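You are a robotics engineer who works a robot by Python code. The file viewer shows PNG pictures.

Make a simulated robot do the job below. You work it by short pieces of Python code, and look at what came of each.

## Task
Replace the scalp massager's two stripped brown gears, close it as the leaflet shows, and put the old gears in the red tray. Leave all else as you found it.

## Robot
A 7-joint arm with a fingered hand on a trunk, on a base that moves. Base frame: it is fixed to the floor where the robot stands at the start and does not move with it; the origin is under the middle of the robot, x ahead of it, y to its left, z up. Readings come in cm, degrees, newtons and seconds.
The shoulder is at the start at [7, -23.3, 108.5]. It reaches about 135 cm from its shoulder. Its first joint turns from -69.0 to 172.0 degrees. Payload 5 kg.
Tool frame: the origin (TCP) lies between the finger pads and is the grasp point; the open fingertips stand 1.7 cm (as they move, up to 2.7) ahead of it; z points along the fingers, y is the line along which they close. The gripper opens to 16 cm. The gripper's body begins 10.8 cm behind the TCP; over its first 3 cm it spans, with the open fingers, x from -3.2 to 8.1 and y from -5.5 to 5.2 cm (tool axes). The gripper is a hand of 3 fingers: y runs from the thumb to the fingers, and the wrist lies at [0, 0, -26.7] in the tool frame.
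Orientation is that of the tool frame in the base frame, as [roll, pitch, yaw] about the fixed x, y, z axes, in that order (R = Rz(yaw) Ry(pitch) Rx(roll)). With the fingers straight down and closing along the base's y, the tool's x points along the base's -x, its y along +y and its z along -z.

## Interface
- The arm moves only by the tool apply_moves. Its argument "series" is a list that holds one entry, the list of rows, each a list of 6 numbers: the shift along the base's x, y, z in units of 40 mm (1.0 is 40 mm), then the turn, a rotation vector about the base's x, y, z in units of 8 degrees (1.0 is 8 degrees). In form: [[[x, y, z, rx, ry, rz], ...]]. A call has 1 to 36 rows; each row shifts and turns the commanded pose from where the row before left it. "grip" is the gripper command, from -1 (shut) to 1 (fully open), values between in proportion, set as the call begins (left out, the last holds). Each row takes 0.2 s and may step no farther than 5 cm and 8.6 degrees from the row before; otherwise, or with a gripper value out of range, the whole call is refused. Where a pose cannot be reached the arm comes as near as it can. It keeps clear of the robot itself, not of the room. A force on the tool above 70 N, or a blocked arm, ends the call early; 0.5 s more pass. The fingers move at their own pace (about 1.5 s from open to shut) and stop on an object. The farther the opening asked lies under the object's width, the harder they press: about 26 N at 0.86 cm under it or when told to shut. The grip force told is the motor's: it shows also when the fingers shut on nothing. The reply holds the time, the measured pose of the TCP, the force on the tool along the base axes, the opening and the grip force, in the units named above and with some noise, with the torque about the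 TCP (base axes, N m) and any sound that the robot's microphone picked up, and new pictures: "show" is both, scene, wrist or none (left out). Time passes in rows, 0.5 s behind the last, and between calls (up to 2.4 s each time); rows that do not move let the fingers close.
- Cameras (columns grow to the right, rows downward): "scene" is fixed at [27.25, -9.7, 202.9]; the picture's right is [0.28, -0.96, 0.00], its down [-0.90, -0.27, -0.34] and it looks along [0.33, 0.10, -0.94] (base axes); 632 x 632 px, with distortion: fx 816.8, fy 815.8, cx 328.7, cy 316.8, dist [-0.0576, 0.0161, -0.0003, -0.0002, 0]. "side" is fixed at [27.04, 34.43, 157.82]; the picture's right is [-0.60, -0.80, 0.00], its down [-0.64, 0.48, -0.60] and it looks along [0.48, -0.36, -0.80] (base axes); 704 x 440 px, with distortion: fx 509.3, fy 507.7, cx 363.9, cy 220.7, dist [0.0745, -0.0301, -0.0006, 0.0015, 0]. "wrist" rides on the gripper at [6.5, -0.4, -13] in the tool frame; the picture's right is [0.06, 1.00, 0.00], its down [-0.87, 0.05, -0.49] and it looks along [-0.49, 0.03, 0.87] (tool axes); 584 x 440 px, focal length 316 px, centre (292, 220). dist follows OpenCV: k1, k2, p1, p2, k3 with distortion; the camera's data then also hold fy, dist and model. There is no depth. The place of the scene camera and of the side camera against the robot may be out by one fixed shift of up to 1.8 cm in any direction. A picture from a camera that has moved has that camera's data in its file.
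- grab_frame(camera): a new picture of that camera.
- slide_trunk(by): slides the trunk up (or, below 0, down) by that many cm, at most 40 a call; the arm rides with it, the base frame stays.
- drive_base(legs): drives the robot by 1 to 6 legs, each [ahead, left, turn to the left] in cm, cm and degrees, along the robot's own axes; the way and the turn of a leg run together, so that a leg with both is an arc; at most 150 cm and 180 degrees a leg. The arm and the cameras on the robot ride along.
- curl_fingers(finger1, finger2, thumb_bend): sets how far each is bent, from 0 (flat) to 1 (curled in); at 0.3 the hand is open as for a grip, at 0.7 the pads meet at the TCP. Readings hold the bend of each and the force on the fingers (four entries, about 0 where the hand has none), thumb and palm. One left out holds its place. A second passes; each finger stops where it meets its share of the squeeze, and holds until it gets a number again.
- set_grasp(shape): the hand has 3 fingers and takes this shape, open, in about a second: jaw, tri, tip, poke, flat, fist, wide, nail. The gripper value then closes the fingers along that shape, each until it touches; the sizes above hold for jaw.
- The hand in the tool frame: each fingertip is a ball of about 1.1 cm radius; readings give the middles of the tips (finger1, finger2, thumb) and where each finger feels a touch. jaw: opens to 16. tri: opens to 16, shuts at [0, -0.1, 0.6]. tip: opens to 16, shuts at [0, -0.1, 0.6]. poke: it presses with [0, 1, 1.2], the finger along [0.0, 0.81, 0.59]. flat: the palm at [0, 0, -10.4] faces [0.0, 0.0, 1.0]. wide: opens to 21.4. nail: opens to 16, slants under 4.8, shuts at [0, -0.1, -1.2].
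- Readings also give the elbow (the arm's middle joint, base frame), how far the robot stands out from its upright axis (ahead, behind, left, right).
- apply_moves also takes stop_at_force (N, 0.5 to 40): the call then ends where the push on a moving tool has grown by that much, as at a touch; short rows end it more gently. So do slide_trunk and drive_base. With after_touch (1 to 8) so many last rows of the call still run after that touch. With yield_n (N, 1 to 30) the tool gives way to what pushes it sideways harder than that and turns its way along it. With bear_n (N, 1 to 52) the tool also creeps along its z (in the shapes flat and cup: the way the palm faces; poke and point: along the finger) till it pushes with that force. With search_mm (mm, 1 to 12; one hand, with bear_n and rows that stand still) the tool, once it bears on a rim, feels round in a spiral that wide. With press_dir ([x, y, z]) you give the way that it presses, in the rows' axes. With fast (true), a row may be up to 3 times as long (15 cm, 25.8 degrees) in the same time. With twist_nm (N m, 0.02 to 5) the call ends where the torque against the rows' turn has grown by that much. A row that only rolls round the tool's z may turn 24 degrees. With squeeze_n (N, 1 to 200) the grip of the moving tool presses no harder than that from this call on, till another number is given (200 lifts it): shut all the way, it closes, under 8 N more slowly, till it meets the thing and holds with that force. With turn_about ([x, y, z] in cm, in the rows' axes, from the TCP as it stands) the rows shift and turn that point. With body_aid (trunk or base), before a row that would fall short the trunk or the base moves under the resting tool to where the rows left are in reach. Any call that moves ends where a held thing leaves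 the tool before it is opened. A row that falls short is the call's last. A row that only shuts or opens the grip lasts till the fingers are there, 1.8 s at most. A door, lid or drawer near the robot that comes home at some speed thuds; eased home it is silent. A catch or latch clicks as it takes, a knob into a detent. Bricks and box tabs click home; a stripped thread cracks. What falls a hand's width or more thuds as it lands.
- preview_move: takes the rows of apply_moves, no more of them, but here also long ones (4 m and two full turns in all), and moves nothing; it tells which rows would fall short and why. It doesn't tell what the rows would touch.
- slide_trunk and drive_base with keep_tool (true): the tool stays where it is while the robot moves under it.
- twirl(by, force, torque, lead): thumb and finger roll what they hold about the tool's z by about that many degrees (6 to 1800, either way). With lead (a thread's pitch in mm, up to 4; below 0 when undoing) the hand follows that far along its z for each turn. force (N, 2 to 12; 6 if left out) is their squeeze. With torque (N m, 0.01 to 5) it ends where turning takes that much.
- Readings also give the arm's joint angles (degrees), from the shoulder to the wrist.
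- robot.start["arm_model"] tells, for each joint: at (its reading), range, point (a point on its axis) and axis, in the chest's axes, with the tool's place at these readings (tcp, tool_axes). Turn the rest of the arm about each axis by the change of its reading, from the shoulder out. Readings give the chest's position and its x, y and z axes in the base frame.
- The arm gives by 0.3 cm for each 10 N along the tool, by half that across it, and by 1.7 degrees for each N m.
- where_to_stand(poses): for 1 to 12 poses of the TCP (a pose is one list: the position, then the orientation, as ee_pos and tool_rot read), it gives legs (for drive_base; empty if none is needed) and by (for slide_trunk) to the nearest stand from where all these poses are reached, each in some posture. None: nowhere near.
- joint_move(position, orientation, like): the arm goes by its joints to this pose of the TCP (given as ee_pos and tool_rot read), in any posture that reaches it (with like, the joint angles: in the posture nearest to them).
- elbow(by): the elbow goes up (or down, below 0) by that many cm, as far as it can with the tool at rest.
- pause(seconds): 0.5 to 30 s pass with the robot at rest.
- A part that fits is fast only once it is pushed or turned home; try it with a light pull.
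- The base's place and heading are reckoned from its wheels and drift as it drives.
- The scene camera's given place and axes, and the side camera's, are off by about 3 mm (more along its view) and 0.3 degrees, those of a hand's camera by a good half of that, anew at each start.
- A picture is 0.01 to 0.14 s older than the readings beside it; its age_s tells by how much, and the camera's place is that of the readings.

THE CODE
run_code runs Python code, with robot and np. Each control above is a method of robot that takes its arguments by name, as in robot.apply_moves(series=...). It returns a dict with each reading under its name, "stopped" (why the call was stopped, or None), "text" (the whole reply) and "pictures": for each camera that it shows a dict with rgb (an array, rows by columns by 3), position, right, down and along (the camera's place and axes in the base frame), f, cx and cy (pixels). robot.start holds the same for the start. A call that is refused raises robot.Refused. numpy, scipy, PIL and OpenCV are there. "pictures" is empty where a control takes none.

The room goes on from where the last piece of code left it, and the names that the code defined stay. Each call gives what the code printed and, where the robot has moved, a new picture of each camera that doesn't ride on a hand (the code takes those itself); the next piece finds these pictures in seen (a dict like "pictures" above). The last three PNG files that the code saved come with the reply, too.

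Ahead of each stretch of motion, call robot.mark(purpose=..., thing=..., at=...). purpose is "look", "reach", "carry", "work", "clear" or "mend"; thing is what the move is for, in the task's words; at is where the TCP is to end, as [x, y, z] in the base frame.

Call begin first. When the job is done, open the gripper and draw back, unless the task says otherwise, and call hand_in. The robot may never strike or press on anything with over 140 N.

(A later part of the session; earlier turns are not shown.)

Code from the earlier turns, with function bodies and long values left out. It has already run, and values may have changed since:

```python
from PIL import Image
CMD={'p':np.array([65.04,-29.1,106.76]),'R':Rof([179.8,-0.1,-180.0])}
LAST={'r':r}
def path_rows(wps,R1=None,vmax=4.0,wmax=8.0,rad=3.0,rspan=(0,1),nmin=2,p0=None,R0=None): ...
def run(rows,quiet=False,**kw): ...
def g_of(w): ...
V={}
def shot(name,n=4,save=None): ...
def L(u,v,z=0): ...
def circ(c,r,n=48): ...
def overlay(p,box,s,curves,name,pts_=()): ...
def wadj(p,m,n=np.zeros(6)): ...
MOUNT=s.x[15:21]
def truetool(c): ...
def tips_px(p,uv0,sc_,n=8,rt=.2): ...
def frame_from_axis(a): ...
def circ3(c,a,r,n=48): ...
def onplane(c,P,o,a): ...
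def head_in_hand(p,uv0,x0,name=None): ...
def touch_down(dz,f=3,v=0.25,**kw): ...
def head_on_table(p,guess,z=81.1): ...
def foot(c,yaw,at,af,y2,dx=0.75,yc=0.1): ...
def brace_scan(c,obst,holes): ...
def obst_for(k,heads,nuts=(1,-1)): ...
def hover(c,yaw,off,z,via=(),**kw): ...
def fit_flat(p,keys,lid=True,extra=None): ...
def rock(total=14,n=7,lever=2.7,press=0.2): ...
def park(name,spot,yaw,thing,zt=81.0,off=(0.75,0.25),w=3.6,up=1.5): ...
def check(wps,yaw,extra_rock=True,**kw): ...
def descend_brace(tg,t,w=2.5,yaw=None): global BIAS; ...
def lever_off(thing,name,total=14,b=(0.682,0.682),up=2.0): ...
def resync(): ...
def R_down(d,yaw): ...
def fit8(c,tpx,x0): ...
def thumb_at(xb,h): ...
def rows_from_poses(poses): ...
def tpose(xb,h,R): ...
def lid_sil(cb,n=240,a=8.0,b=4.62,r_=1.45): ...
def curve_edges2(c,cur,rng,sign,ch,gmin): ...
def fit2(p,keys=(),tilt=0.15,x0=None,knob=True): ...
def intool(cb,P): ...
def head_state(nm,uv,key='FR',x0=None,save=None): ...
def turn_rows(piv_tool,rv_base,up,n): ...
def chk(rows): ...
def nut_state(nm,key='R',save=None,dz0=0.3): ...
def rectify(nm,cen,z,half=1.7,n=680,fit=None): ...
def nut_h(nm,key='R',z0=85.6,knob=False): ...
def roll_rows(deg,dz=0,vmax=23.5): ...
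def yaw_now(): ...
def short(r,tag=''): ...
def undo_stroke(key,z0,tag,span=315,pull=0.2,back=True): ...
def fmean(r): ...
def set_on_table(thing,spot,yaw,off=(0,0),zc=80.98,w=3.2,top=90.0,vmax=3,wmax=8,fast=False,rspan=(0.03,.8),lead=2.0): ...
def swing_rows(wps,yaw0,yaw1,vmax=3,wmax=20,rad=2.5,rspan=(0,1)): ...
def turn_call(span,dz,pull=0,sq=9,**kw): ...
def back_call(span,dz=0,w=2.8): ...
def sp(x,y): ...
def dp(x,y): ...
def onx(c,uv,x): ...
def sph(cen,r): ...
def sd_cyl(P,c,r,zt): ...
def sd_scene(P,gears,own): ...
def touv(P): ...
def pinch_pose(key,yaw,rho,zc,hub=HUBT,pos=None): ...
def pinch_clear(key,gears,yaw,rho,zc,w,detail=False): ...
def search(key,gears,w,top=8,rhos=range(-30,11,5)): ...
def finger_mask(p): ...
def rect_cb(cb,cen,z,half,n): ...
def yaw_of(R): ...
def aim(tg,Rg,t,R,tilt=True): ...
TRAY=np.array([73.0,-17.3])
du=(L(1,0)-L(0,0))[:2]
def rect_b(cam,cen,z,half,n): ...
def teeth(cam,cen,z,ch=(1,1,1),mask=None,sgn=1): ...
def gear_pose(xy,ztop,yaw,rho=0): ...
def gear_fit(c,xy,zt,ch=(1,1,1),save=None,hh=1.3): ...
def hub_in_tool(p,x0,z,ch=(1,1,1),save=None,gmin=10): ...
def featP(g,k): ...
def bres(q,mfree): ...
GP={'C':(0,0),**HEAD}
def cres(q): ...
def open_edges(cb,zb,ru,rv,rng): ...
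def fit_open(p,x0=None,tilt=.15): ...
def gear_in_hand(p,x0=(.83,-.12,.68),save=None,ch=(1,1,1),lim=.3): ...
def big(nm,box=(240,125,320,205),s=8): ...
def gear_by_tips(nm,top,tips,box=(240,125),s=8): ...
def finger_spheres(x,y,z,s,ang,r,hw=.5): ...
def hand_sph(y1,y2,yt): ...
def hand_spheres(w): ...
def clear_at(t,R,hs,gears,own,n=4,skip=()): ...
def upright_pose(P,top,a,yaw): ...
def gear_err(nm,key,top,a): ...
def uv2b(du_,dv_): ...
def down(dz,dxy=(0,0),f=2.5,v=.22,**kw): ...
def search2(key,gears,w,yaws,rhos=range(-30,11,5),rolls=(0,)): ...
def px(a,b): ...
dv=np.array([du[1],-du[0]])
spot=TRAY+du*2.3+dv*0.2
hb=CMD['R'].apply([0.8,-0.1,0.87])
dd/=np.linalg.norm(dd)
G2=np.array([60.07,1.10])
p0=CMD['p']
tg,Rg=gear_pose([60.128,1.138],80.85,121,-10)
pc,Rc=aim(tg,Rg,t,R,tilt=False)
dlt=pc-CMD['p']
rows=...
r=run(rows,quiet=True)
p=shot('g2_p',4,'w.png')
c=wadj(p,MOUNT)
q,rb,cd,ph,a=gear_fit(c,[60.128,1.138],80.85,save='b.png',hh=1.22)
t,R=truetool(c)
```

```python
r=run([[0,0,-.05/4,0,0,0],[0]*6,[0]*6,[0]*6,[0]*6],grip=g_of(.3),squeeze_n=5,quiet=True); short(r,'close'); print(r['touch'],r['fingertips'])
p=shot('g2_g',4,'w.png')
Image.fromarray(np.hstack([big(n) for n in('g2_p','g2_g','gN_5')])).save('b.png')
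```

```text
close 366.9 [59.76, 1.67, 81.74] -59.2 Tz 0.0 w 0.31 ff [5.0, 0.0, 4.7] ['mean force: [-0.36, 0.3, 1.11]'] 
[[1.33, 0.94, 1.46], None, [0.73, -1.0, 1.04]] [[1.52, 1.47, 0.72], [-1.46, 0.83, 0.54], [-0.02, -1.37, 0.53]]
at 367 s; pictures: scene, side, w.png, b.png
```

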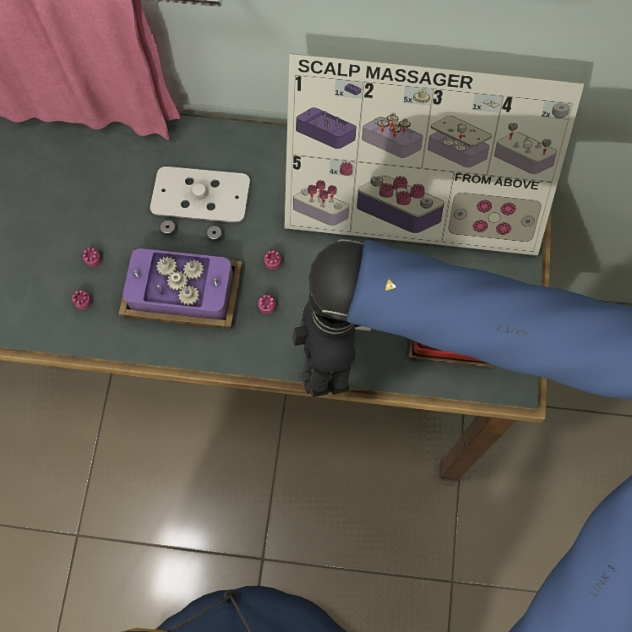

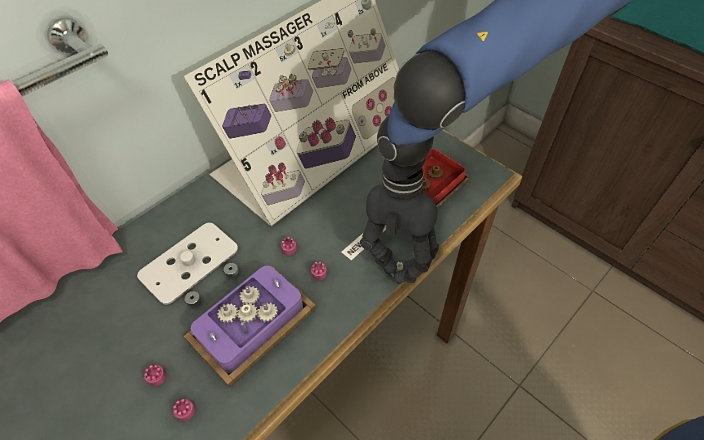

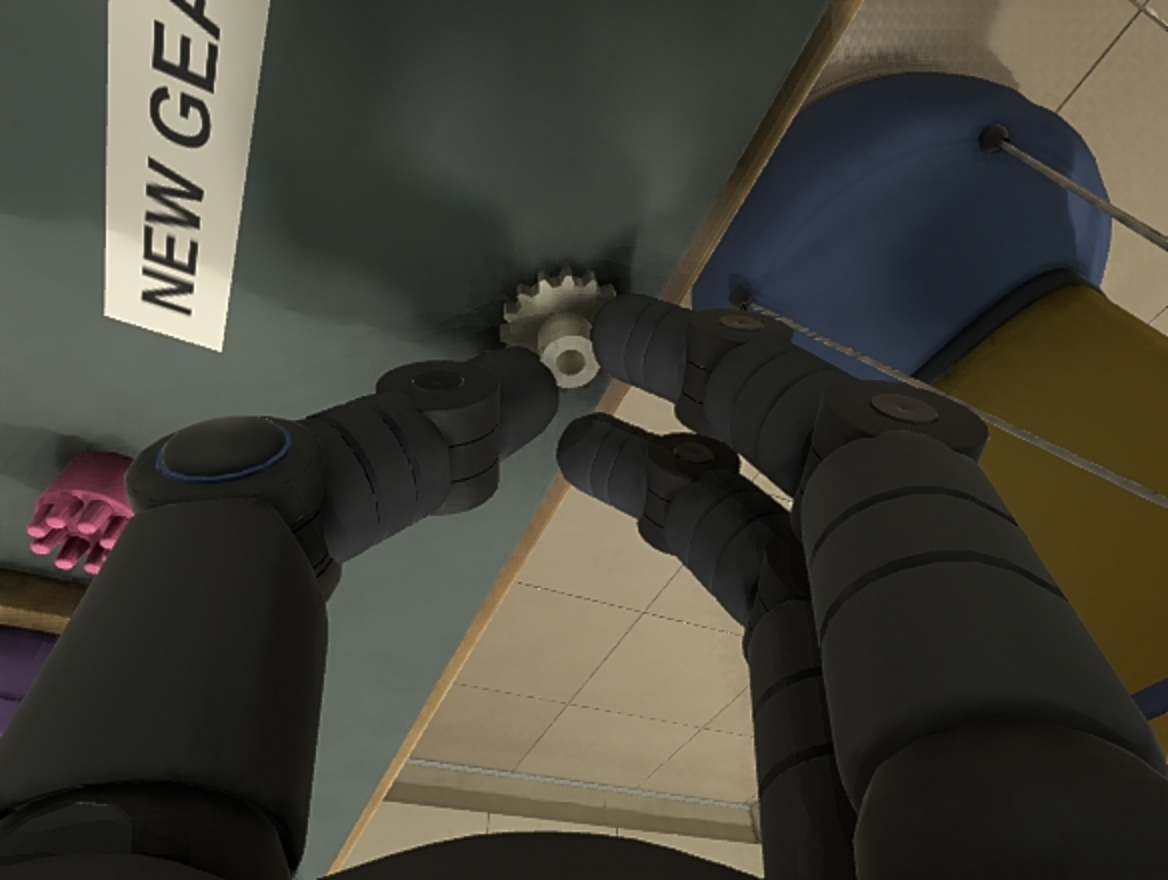

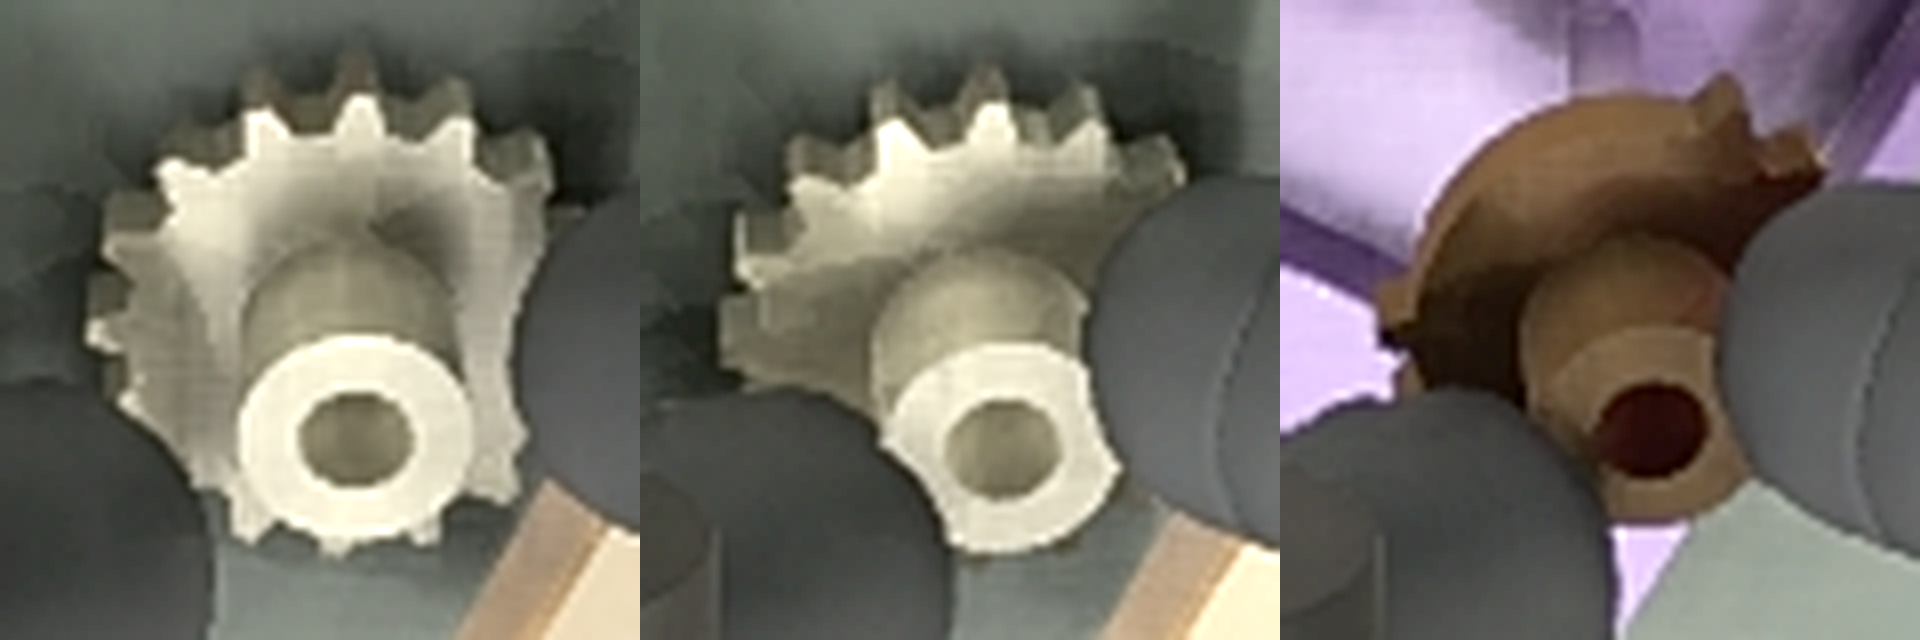

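```python
robot.mark(purpose='carry',thing='second new gear to the near-left pin',at=[64.0,29.2,86.0])
r=run([[0,0,z/4,0,0,0] for z in(.08,.15,.3,.5,.5,.3)],quiet=True); short(r,'lift'); print(r['touch'],r['fingertips'])
p=shot('g2_u',6)
Image.fromarray(big('g2_u',(240,125,320,205),14)).save('b.png')
print(hub_in_tool(p,(.8,-.1),.72))
```

```text
lift 368.4 [59.72, 1.73, 83.58] -59.2 Tz 0.0 w 0.31 ff [4.7, 0.1, 4.6] [] 
[[1.33, 0.93, 1.17], None, [0.81, -1.0, 0.99]] [[1.52, 1.47, 0.72], [-1.46, 0.83, 0.54], [-0.02, -1.37, 0.53]]
(array([ 0.812, -0.028]), np.float64(0.324), np.float64(0.649), 48, 44)
at 368 s; pictures: scene, side, b.png
```

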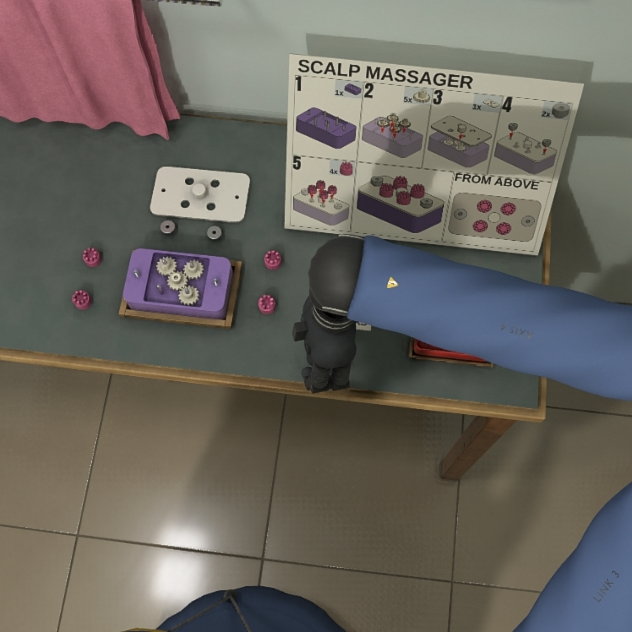

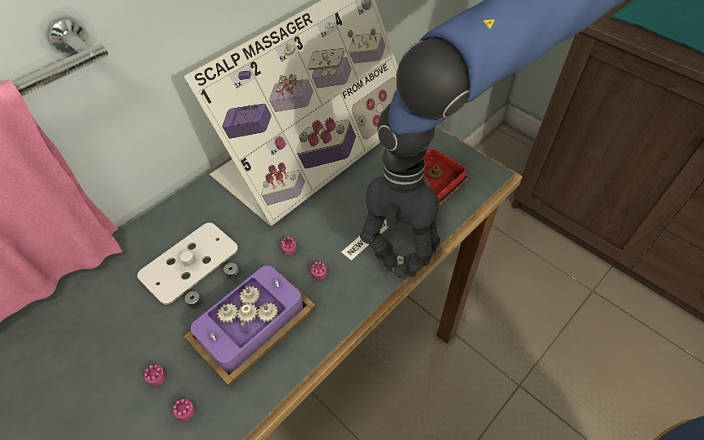

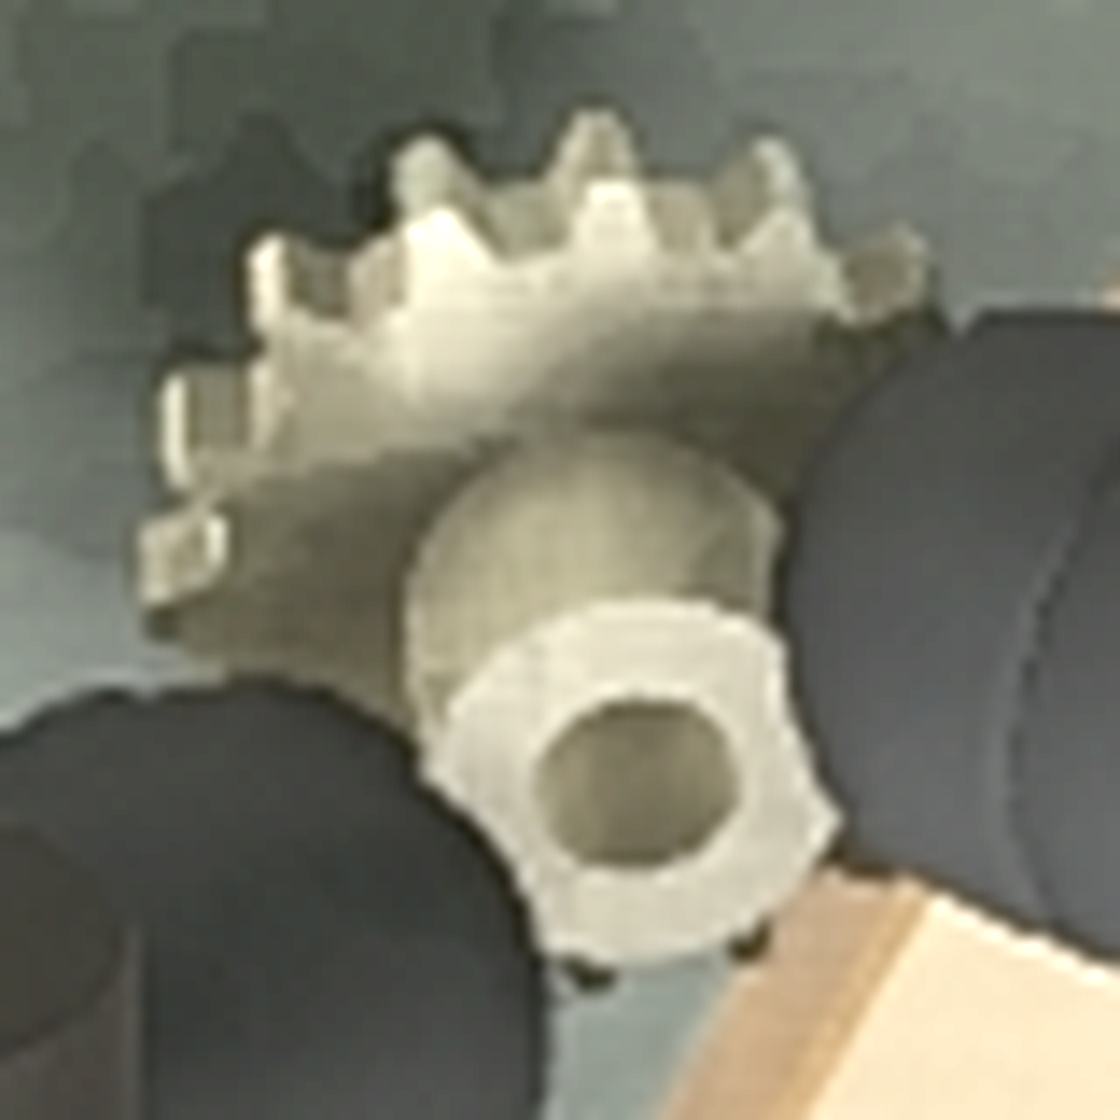

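```python
tips=[(615,183),(792,210),(433,210),(278,320),(182,480),(592,988),(752,955)]
for z in(.62,.72,.82):
    q=hub_in_tool(V['g2_u'],(.8,-.1),z)[0]; print(q)
    a,ph=gear_by_tips('g2_u',np.r_[q,z],tips,s=14)
# reference: the same measure before the pinch
pp=V['g2_p']; q0=hub_in_tool(pp,(.8,-.1),.76)[0]; print(q0)
a0,ph0=gear_by_tips('g2_p',np.r_[q0,.76],[(362,97),(466,118),(260,112),(165,165),(108,245),(90,338),(122,412),(240,540),(335,550),(432,543),(513,497)],s=8)
```

```text
[ 0.853 -0.028]
g2_u axis [ 0.136 -0.128] phase 21.3 r 1.597 [ 0.1  0.3 -0.2 -0.1  0.3 -0.4  0.2  0.4  0.4  1.6 -0.  -0.1 -0.2 -0.2
 -1.7] world down in tool [ 0.157 -0.071  0.985]
[ 0.812 -0.028]
g2_u axis [ 0.139 -0.129] phase 21.3 r 1.609 [ 0.1  0.3 -0.2 -0.2  0.3 -0.4  0.2  0.4  0.4  1.6 -0.  -0.1 -0.2 -0.2
 -1.1] world down in tool [ 0.157 -0.071  0.985]
[ 0.771 -0.028]
g2_u axis [ 0.142 -0.129] phase 21.3 r 1.619 [ 0.1  0.2 -0.2 -0.2  0.2 -0.5  0.2  0.3  0.4  1.5 -0.  -0.1 -0.2 -0.1
 -0.5] world down in tool [ 0.157 -0.071  0.985]
[ 0.842 -0.077]
g2_p axis [ 0.148 -0.066] phase 0.1 r 1.605 [ 0.1  0.3  0.2 -0.1  0.5  0.2 -0.2  0.3 -0.   0.5  0.1  0.8  1.5 -0.8
 -0.6  0.3 -0.3 -0.7  0.2  0.1 -0.1 -0.3 -1.3] world down in tool [ 0.156 -0.073  0.985]
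at 368 s; pictures: none, as the robot has not moved
```

```python
TOP=np.array([.812,-.028,.72]); AX=np.array([.146,-.135,1]); AX/=np.linalg.norm(AX)
for zt in(84.48,84.8,85.1):
    tg,Rg=upright_pose(L(*GP['NL'],zt),TOP,AX,123.5)
    print(zt,np.round(tg,2),clear_at(tg,Rg,hand_sph(1.47,.83,-1.37),['C','FL','FR','NR'],'NL',n=3),'| open',clear_at(tg,Rg,hand_spheres(1.45),['C','FL','FR','NR'],'NL',n=3))
tg,Rg=upright_pose(L(*GP['NL'],88.15),TOP,AX,123.5); tg=tg+[-.15,.08,0.05]
p0=CMD['p']; dd=(tg-p0)[:2]; dd/=np.linalg.norm(dd)
rows,_,_=path_rows([np.r_[p0[:2]+dd*3+[1.5,0],88.5],np.r_[tg[:2]-dd*2+[0,0],90.2],tg],Rg,vmax=3,rad=3); chk(rows); print(len(rows))
```

```text
84.48 [64.22 29.16 85.31] [(-0.05, 'discNL', 'th'), (0.12, 'wall', 'f2'), (1.09, 'discFL', 'th')] | open [(-0.06, 'wall', 'th'), (0.14, 'discNL', 'th'), (0.8, 'discFL', 'th')]
84.8 [64.22 29.16 85.63] [(0.27, 'discNL', 'th'), (0.32, 'wall', 'th'), (1.3, 'discFL', 'th')] | open [(0.08, 'wall', 'th'), (0.29, 'discNL', 'th'), (1.04, 'discFL', 'th')]
85.1 [64.22 29.16 85.93] [(0.48, 'wall', 'th'), (0.57, 'discNL', 'th'), (1.38, 'studL', 'th')] | open [(0.29, 'wall', 'th'), (0.55, 'discNL', 'th'), (1.13, 'studL', 'th')]
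14
at 368 s; pictures: scene, side
```

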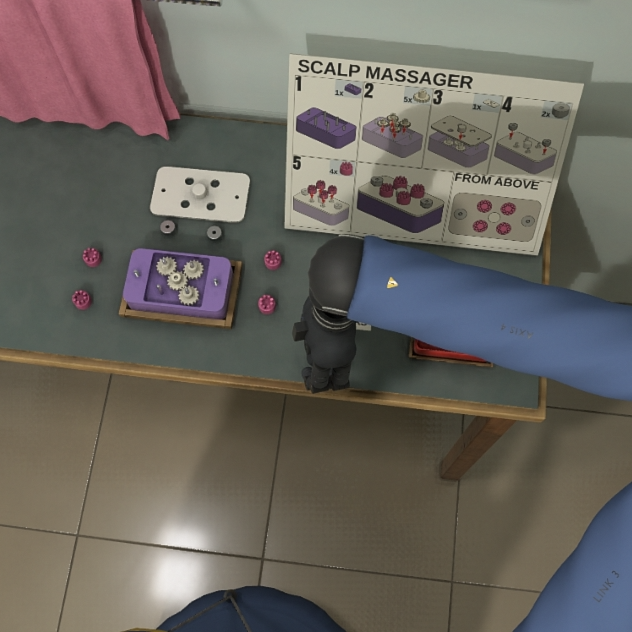

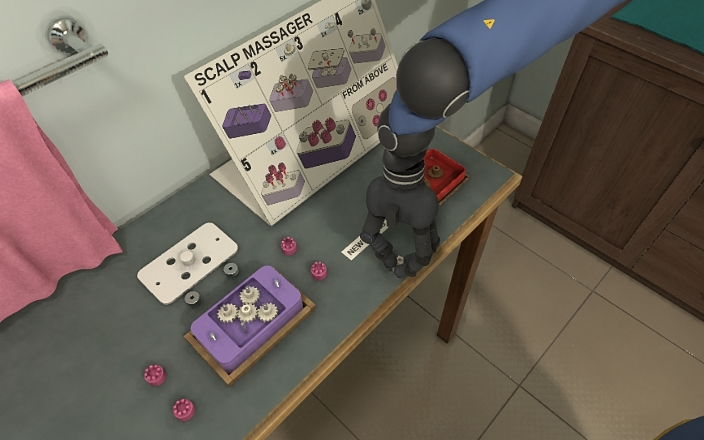

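```python
r=run(rows,quiet=True); short(r,'hover'); print(r['touch'])
p=shot('g2_c',6,'w.png')
print(hub_in_tool(p,(.8,-.1),.72))
x,cb,t,R=gear_err('g2_c','NL',TOP,AX)
Image.fromarray(np.hstack([big(n) for n in('g2_u','g2_c')])).save('b.png')
print(teeth(cb,L(0,0),83.24))
```

```text
hover 371.7 [64.17, 29.12, 88.92] -57.1 Tz -0.03 w 0.28 ff [4.6, 0.0, 4.4] [] 
[[1.28, 0.9, 1.12], None, [0.66, -1.02, 1.06]]
(array([ 0.827, -0.032]), np.float64(0.324), np.float64(0.656), 48, 43)
g2_c body [-0.1   0.08 -0.02  0.01 -0.02  0.13] top [-0.05  0.05  3.69] bottom [-6.000e-02  5.000e-02  8.632e+01] axis [-0.    -0.004] yaw 122.8
(array([67.06690701, 26.76201747]), np.float64(18.66767543126601), np.float64(77.11634109894523))
at 372 s; pictures: scene, side, w.png, b.png
```

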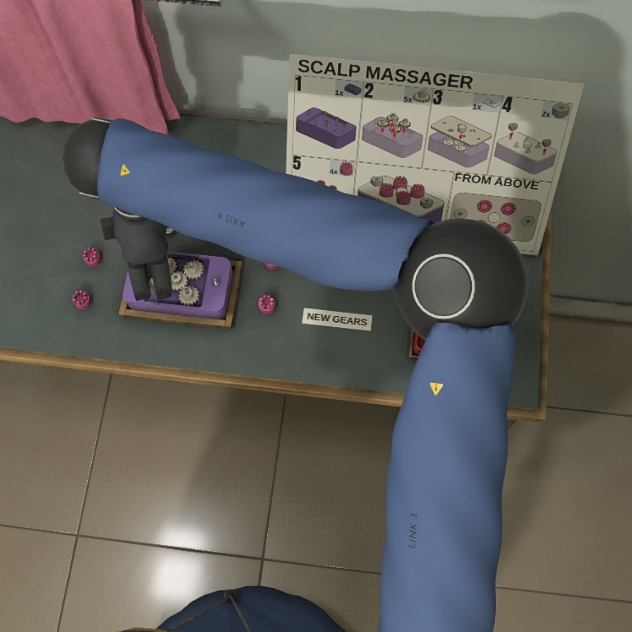

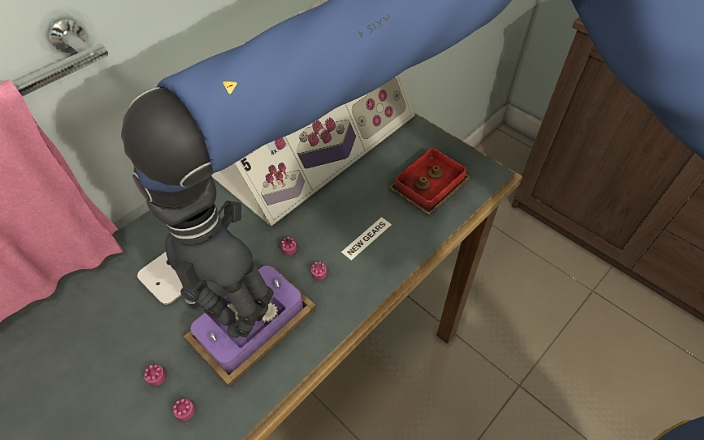

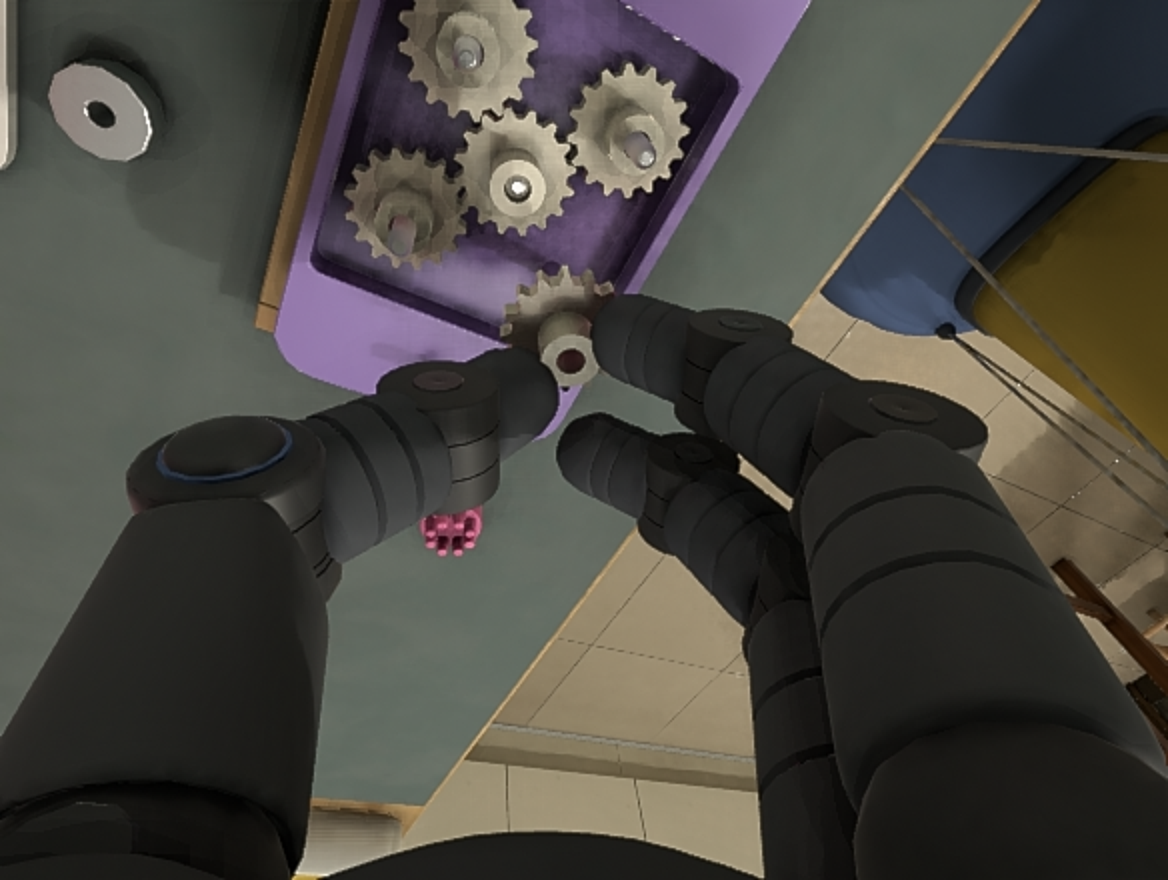

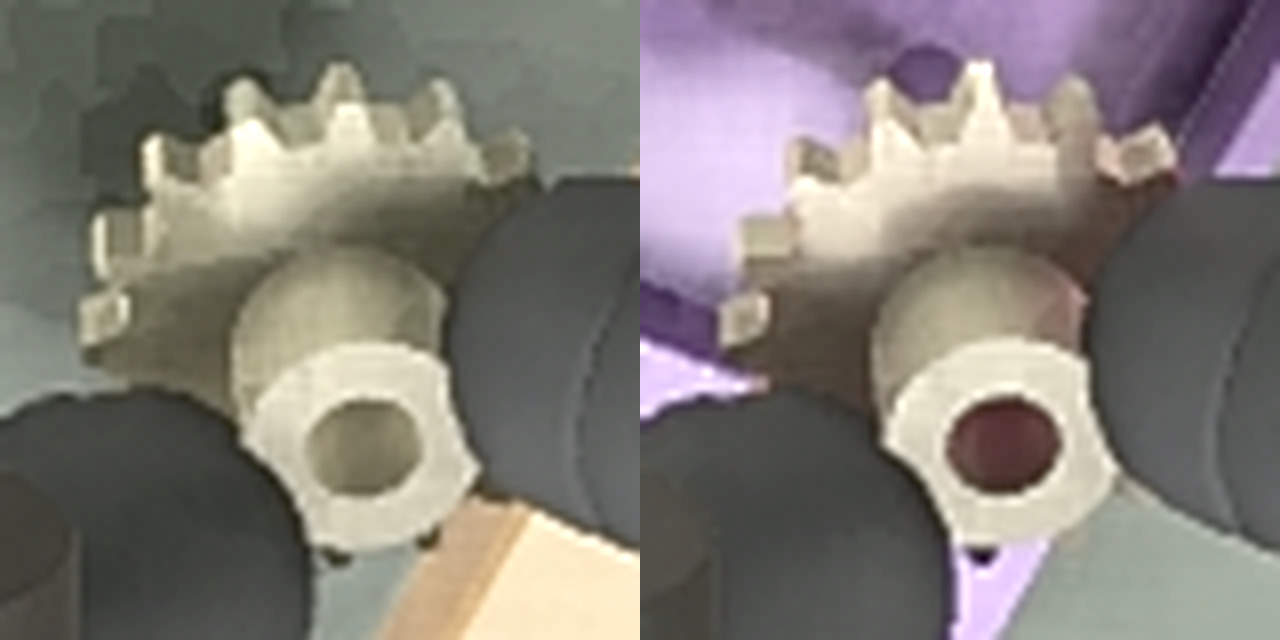

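```python
r=down(1.5,uv2b(.06,-.05),f=3,v=.25,quiet=True); short(r,'down'); print(r['touch'],r['ft_force'])
p=shot('g2_d',4,'w.png')
print(hub_in_tool(p,(.8,-.1),.72))
x,cb,t,R=gear_err('g2_d','NL',TOP,AX)
Image.fromarray(np.hstack([big(n) for n in('g2_c','g2_d')])).save('b.png')
```

```text
down 373.2 [64.05, 29.39, 87.65] -57.1 Tz 0.0 w 0.2 ff [5.0, 0.1, 4.2] [] 
[[1.28, 0.77, 1.24], None, [0.64, -0.85, 0.74]] [0.3, -0.6, -0.4]
(array([ 0.843, -0.087]), np.float64(0.324), np.float64(0.654), 48, 44)
g2_d body [-0.15  0.17  0.14 -0.01 -0.07  0.16] top [ 0.05 -0.02  2.22] bottom [ 4.000e-02 -2.000e-02  8.485e+01] axis [-0.001 -0.002] yaw 122.7
at 373 s; pictures: scene, side, w.png, b.png
```

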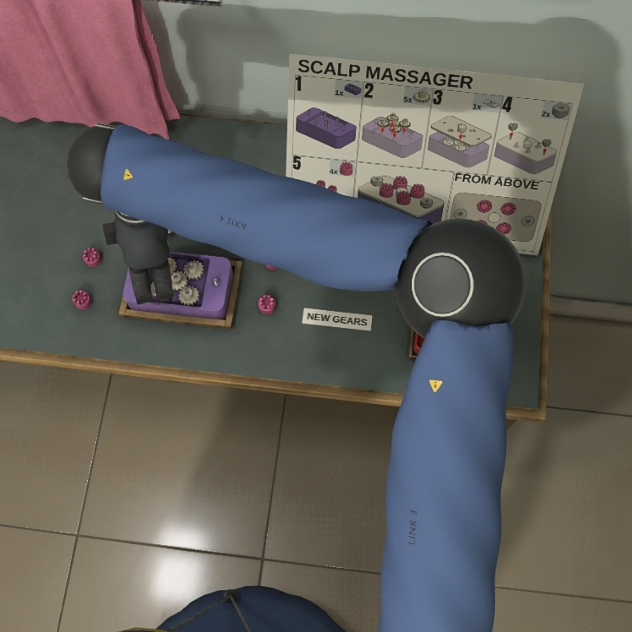

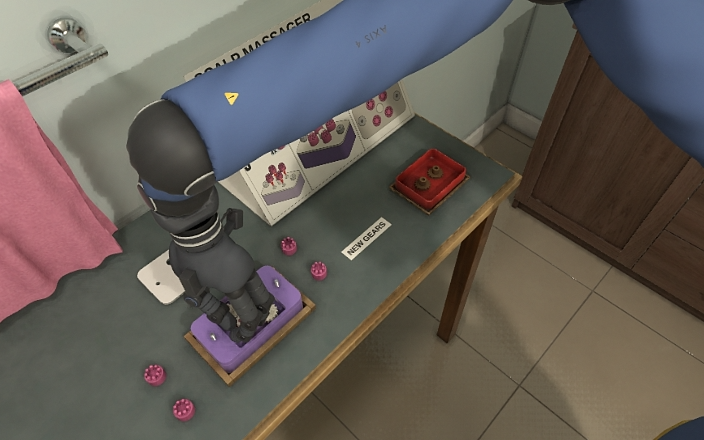

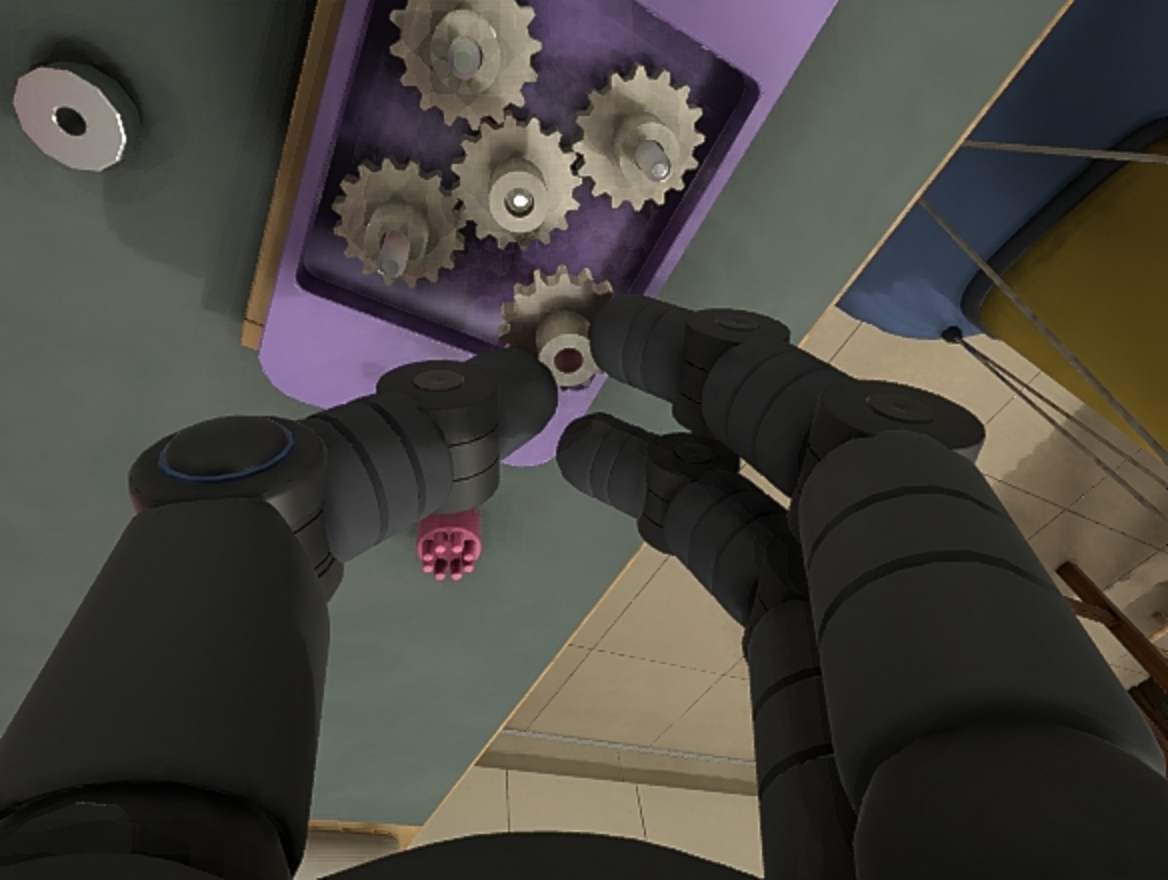

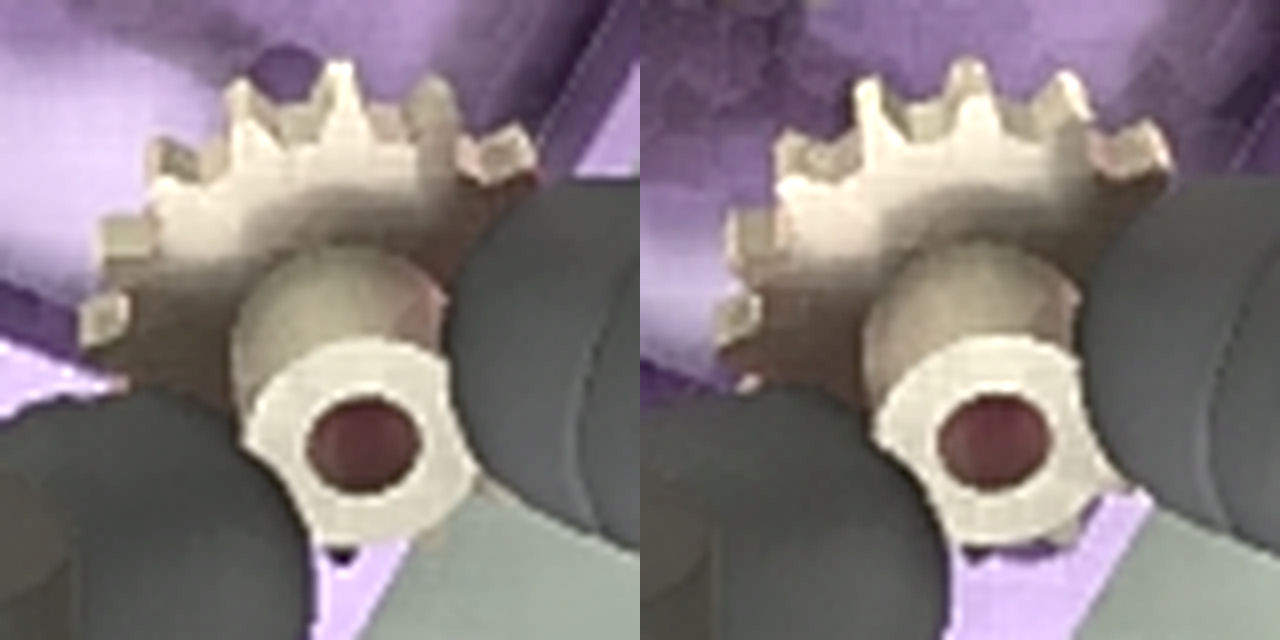

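```python
TOP=np.array([.843,-.087,.72])
x,cb,t,R=gear_err('g2_d','NL',TOP,AX)
e=touv(t+R.apply(TOP))[0]-[*GP['NL'],0]
r=down(1.5,uv2b(-e[0]*.7,-e[1]*.7),f=3,v=.25,quiet=True); short(r,'down'); print(r['touch'],r['ft_force'])
p=shot('g2_e',4,'w.png')
x,cb,t,R=gear_err('g2_e','NL',TOP,AX)
zt=(t+R.apply(TOP))[2]
print(teeth(cb,L(0,0),83.24), teeth(cb,L(*GP['NL']),zt-1.22,mask=lambda th:np.cos(np.radians(th+45))>.3))
Image.fromarray(big('g2_e',(220,90,330,210),9)).save('b.png')
```

```text
g2_d body [-0.15  0.17  0.14 -0.01 -0.07  0.16] top [0.04 0.05 2.21] bottom [4.000e-02 5.000e-02 8.484e+01] axis [-0.001 -0.002] yaw 122.7
down 374.9 [64.06, 29.27, 86.18] -57.1 Tz 0.04 w 0.2 ff [4.8, 0.1, 4.8] [] 
[[1.36, 0.78, 1.15], None, [0.72, -0.91, 0.81]] [0.1, -0.5, -0.2]
g2_e body [-0.12  0.17  0.06 -0.03 -0.01  0.28] top [-0.01  0.02  0.75] bottom [-1.000e-02  2.000e-02  8.338e+01] axis [ 0.    -0.002] yaw 122.6
(array([67.06690701, 26.76201747]), np.float64(18.521899947293456), np.float64(59.92001267624794)) (array([64.70613041, 28.41697813]), np.float64(12.869928365549379), np.float64(49.458988162798384))
at 375 s; pictures: scene, side, w.png, b.png
```

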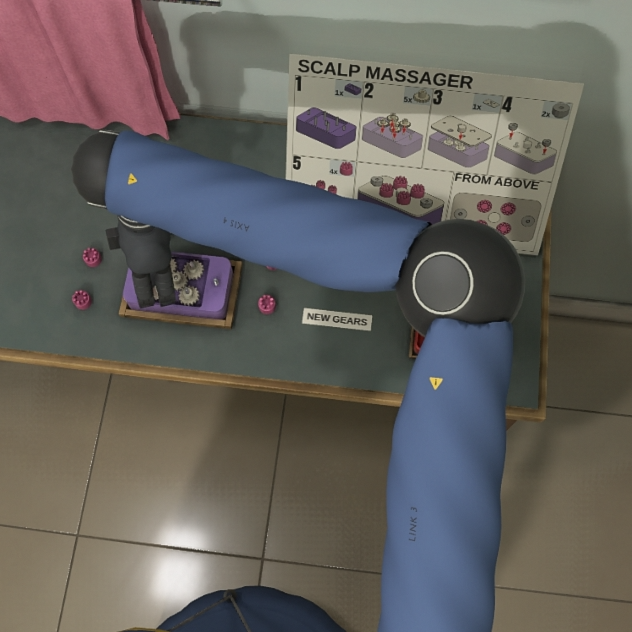

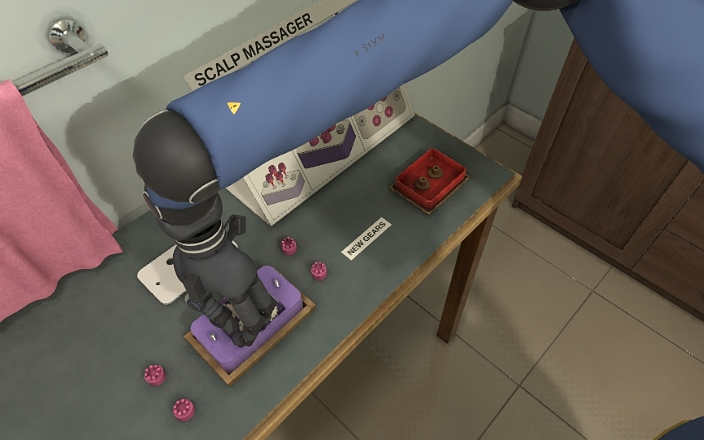

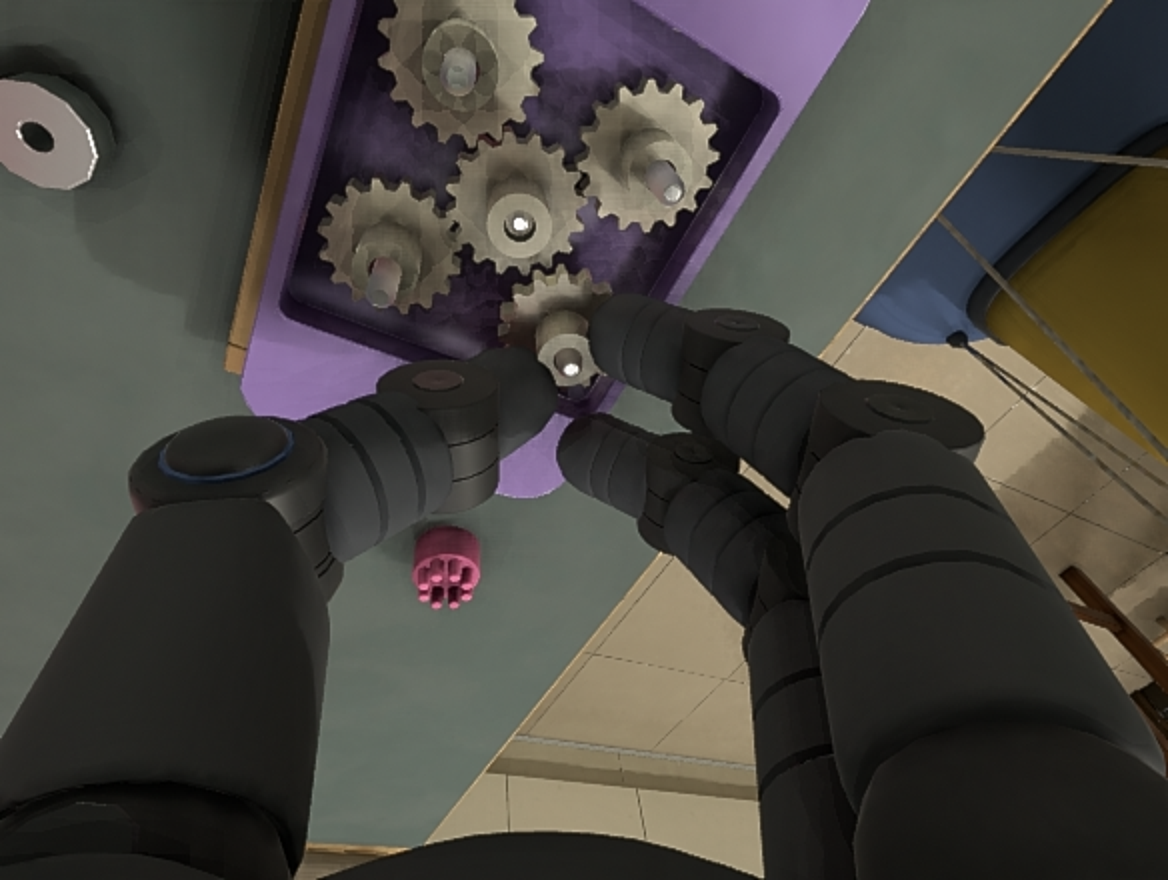

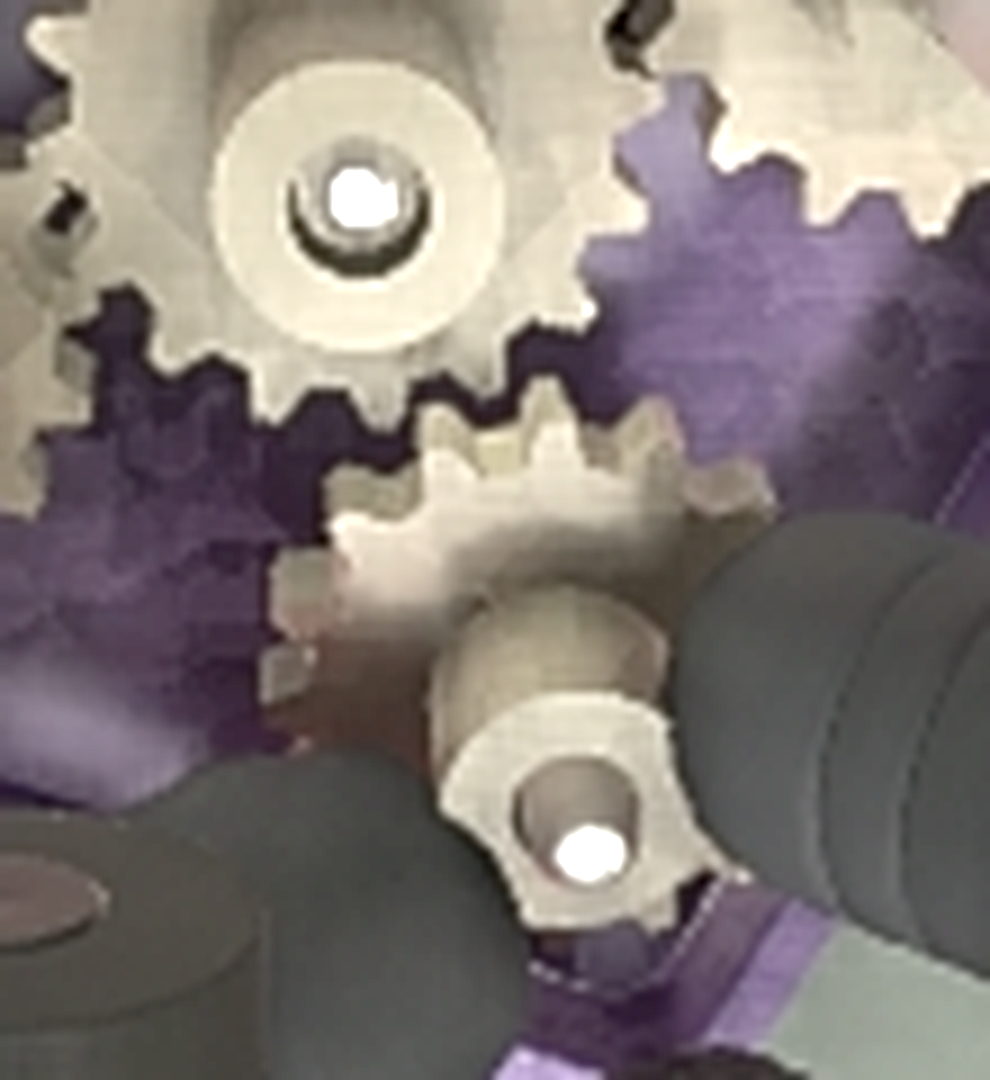

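```python
r=down(.55,f=3,v=.15,quiet=True); short(r,'down'); print(r['touch'],r['ft_force'])
if not r['stopped']:
    robot.mark(purpose='clear',thing='second new gear on its pin',at=(CMD['p']+[0,0,4]).tolist())
    r=run([[0]*6],grip=g_of(1.25),quiet=True); short(r,'open'); print(r['touch'])
p=shot('g2_f',4,'w.png')
x,cb,t,R=fit_open(p); print(np.round(x,2))
overlay(cb,(220,90,330,210),9,[(circ(L(*GP['NL'],84.48),.683),1),(circ(L(*GP['NL'],83.24),1.62),2),(circ(L(0,0,84.48),.683),1),(circ(L(0,0,83.24),1.62),2)],'b.png')
```

```text
down 376.0 [64.03, 29.19, 85.49] -57.1 Tz -0.01 w 0.19 ff [4.8, 0.1, 4.9] [] 
[[1.33, 0.8, 1.16], None, [0.7, -0.94, 0.9]] [0.3, -0.3, -0.3]
open 377.3 [63.95, 29.17, 85.63] -57.1 Tz -0.02 w 1.26 ff [0.0, 0.1, 2.3] ['mean force: [0.01, -1.05, 0.29]'] 
[None, None, [-0.75, -2.41, 1.48]]
[-0.2   0.15  0.11 -0.05  0.01  0.2 ]
at 377 s; pictures: scene, side, w.png, b.png
```

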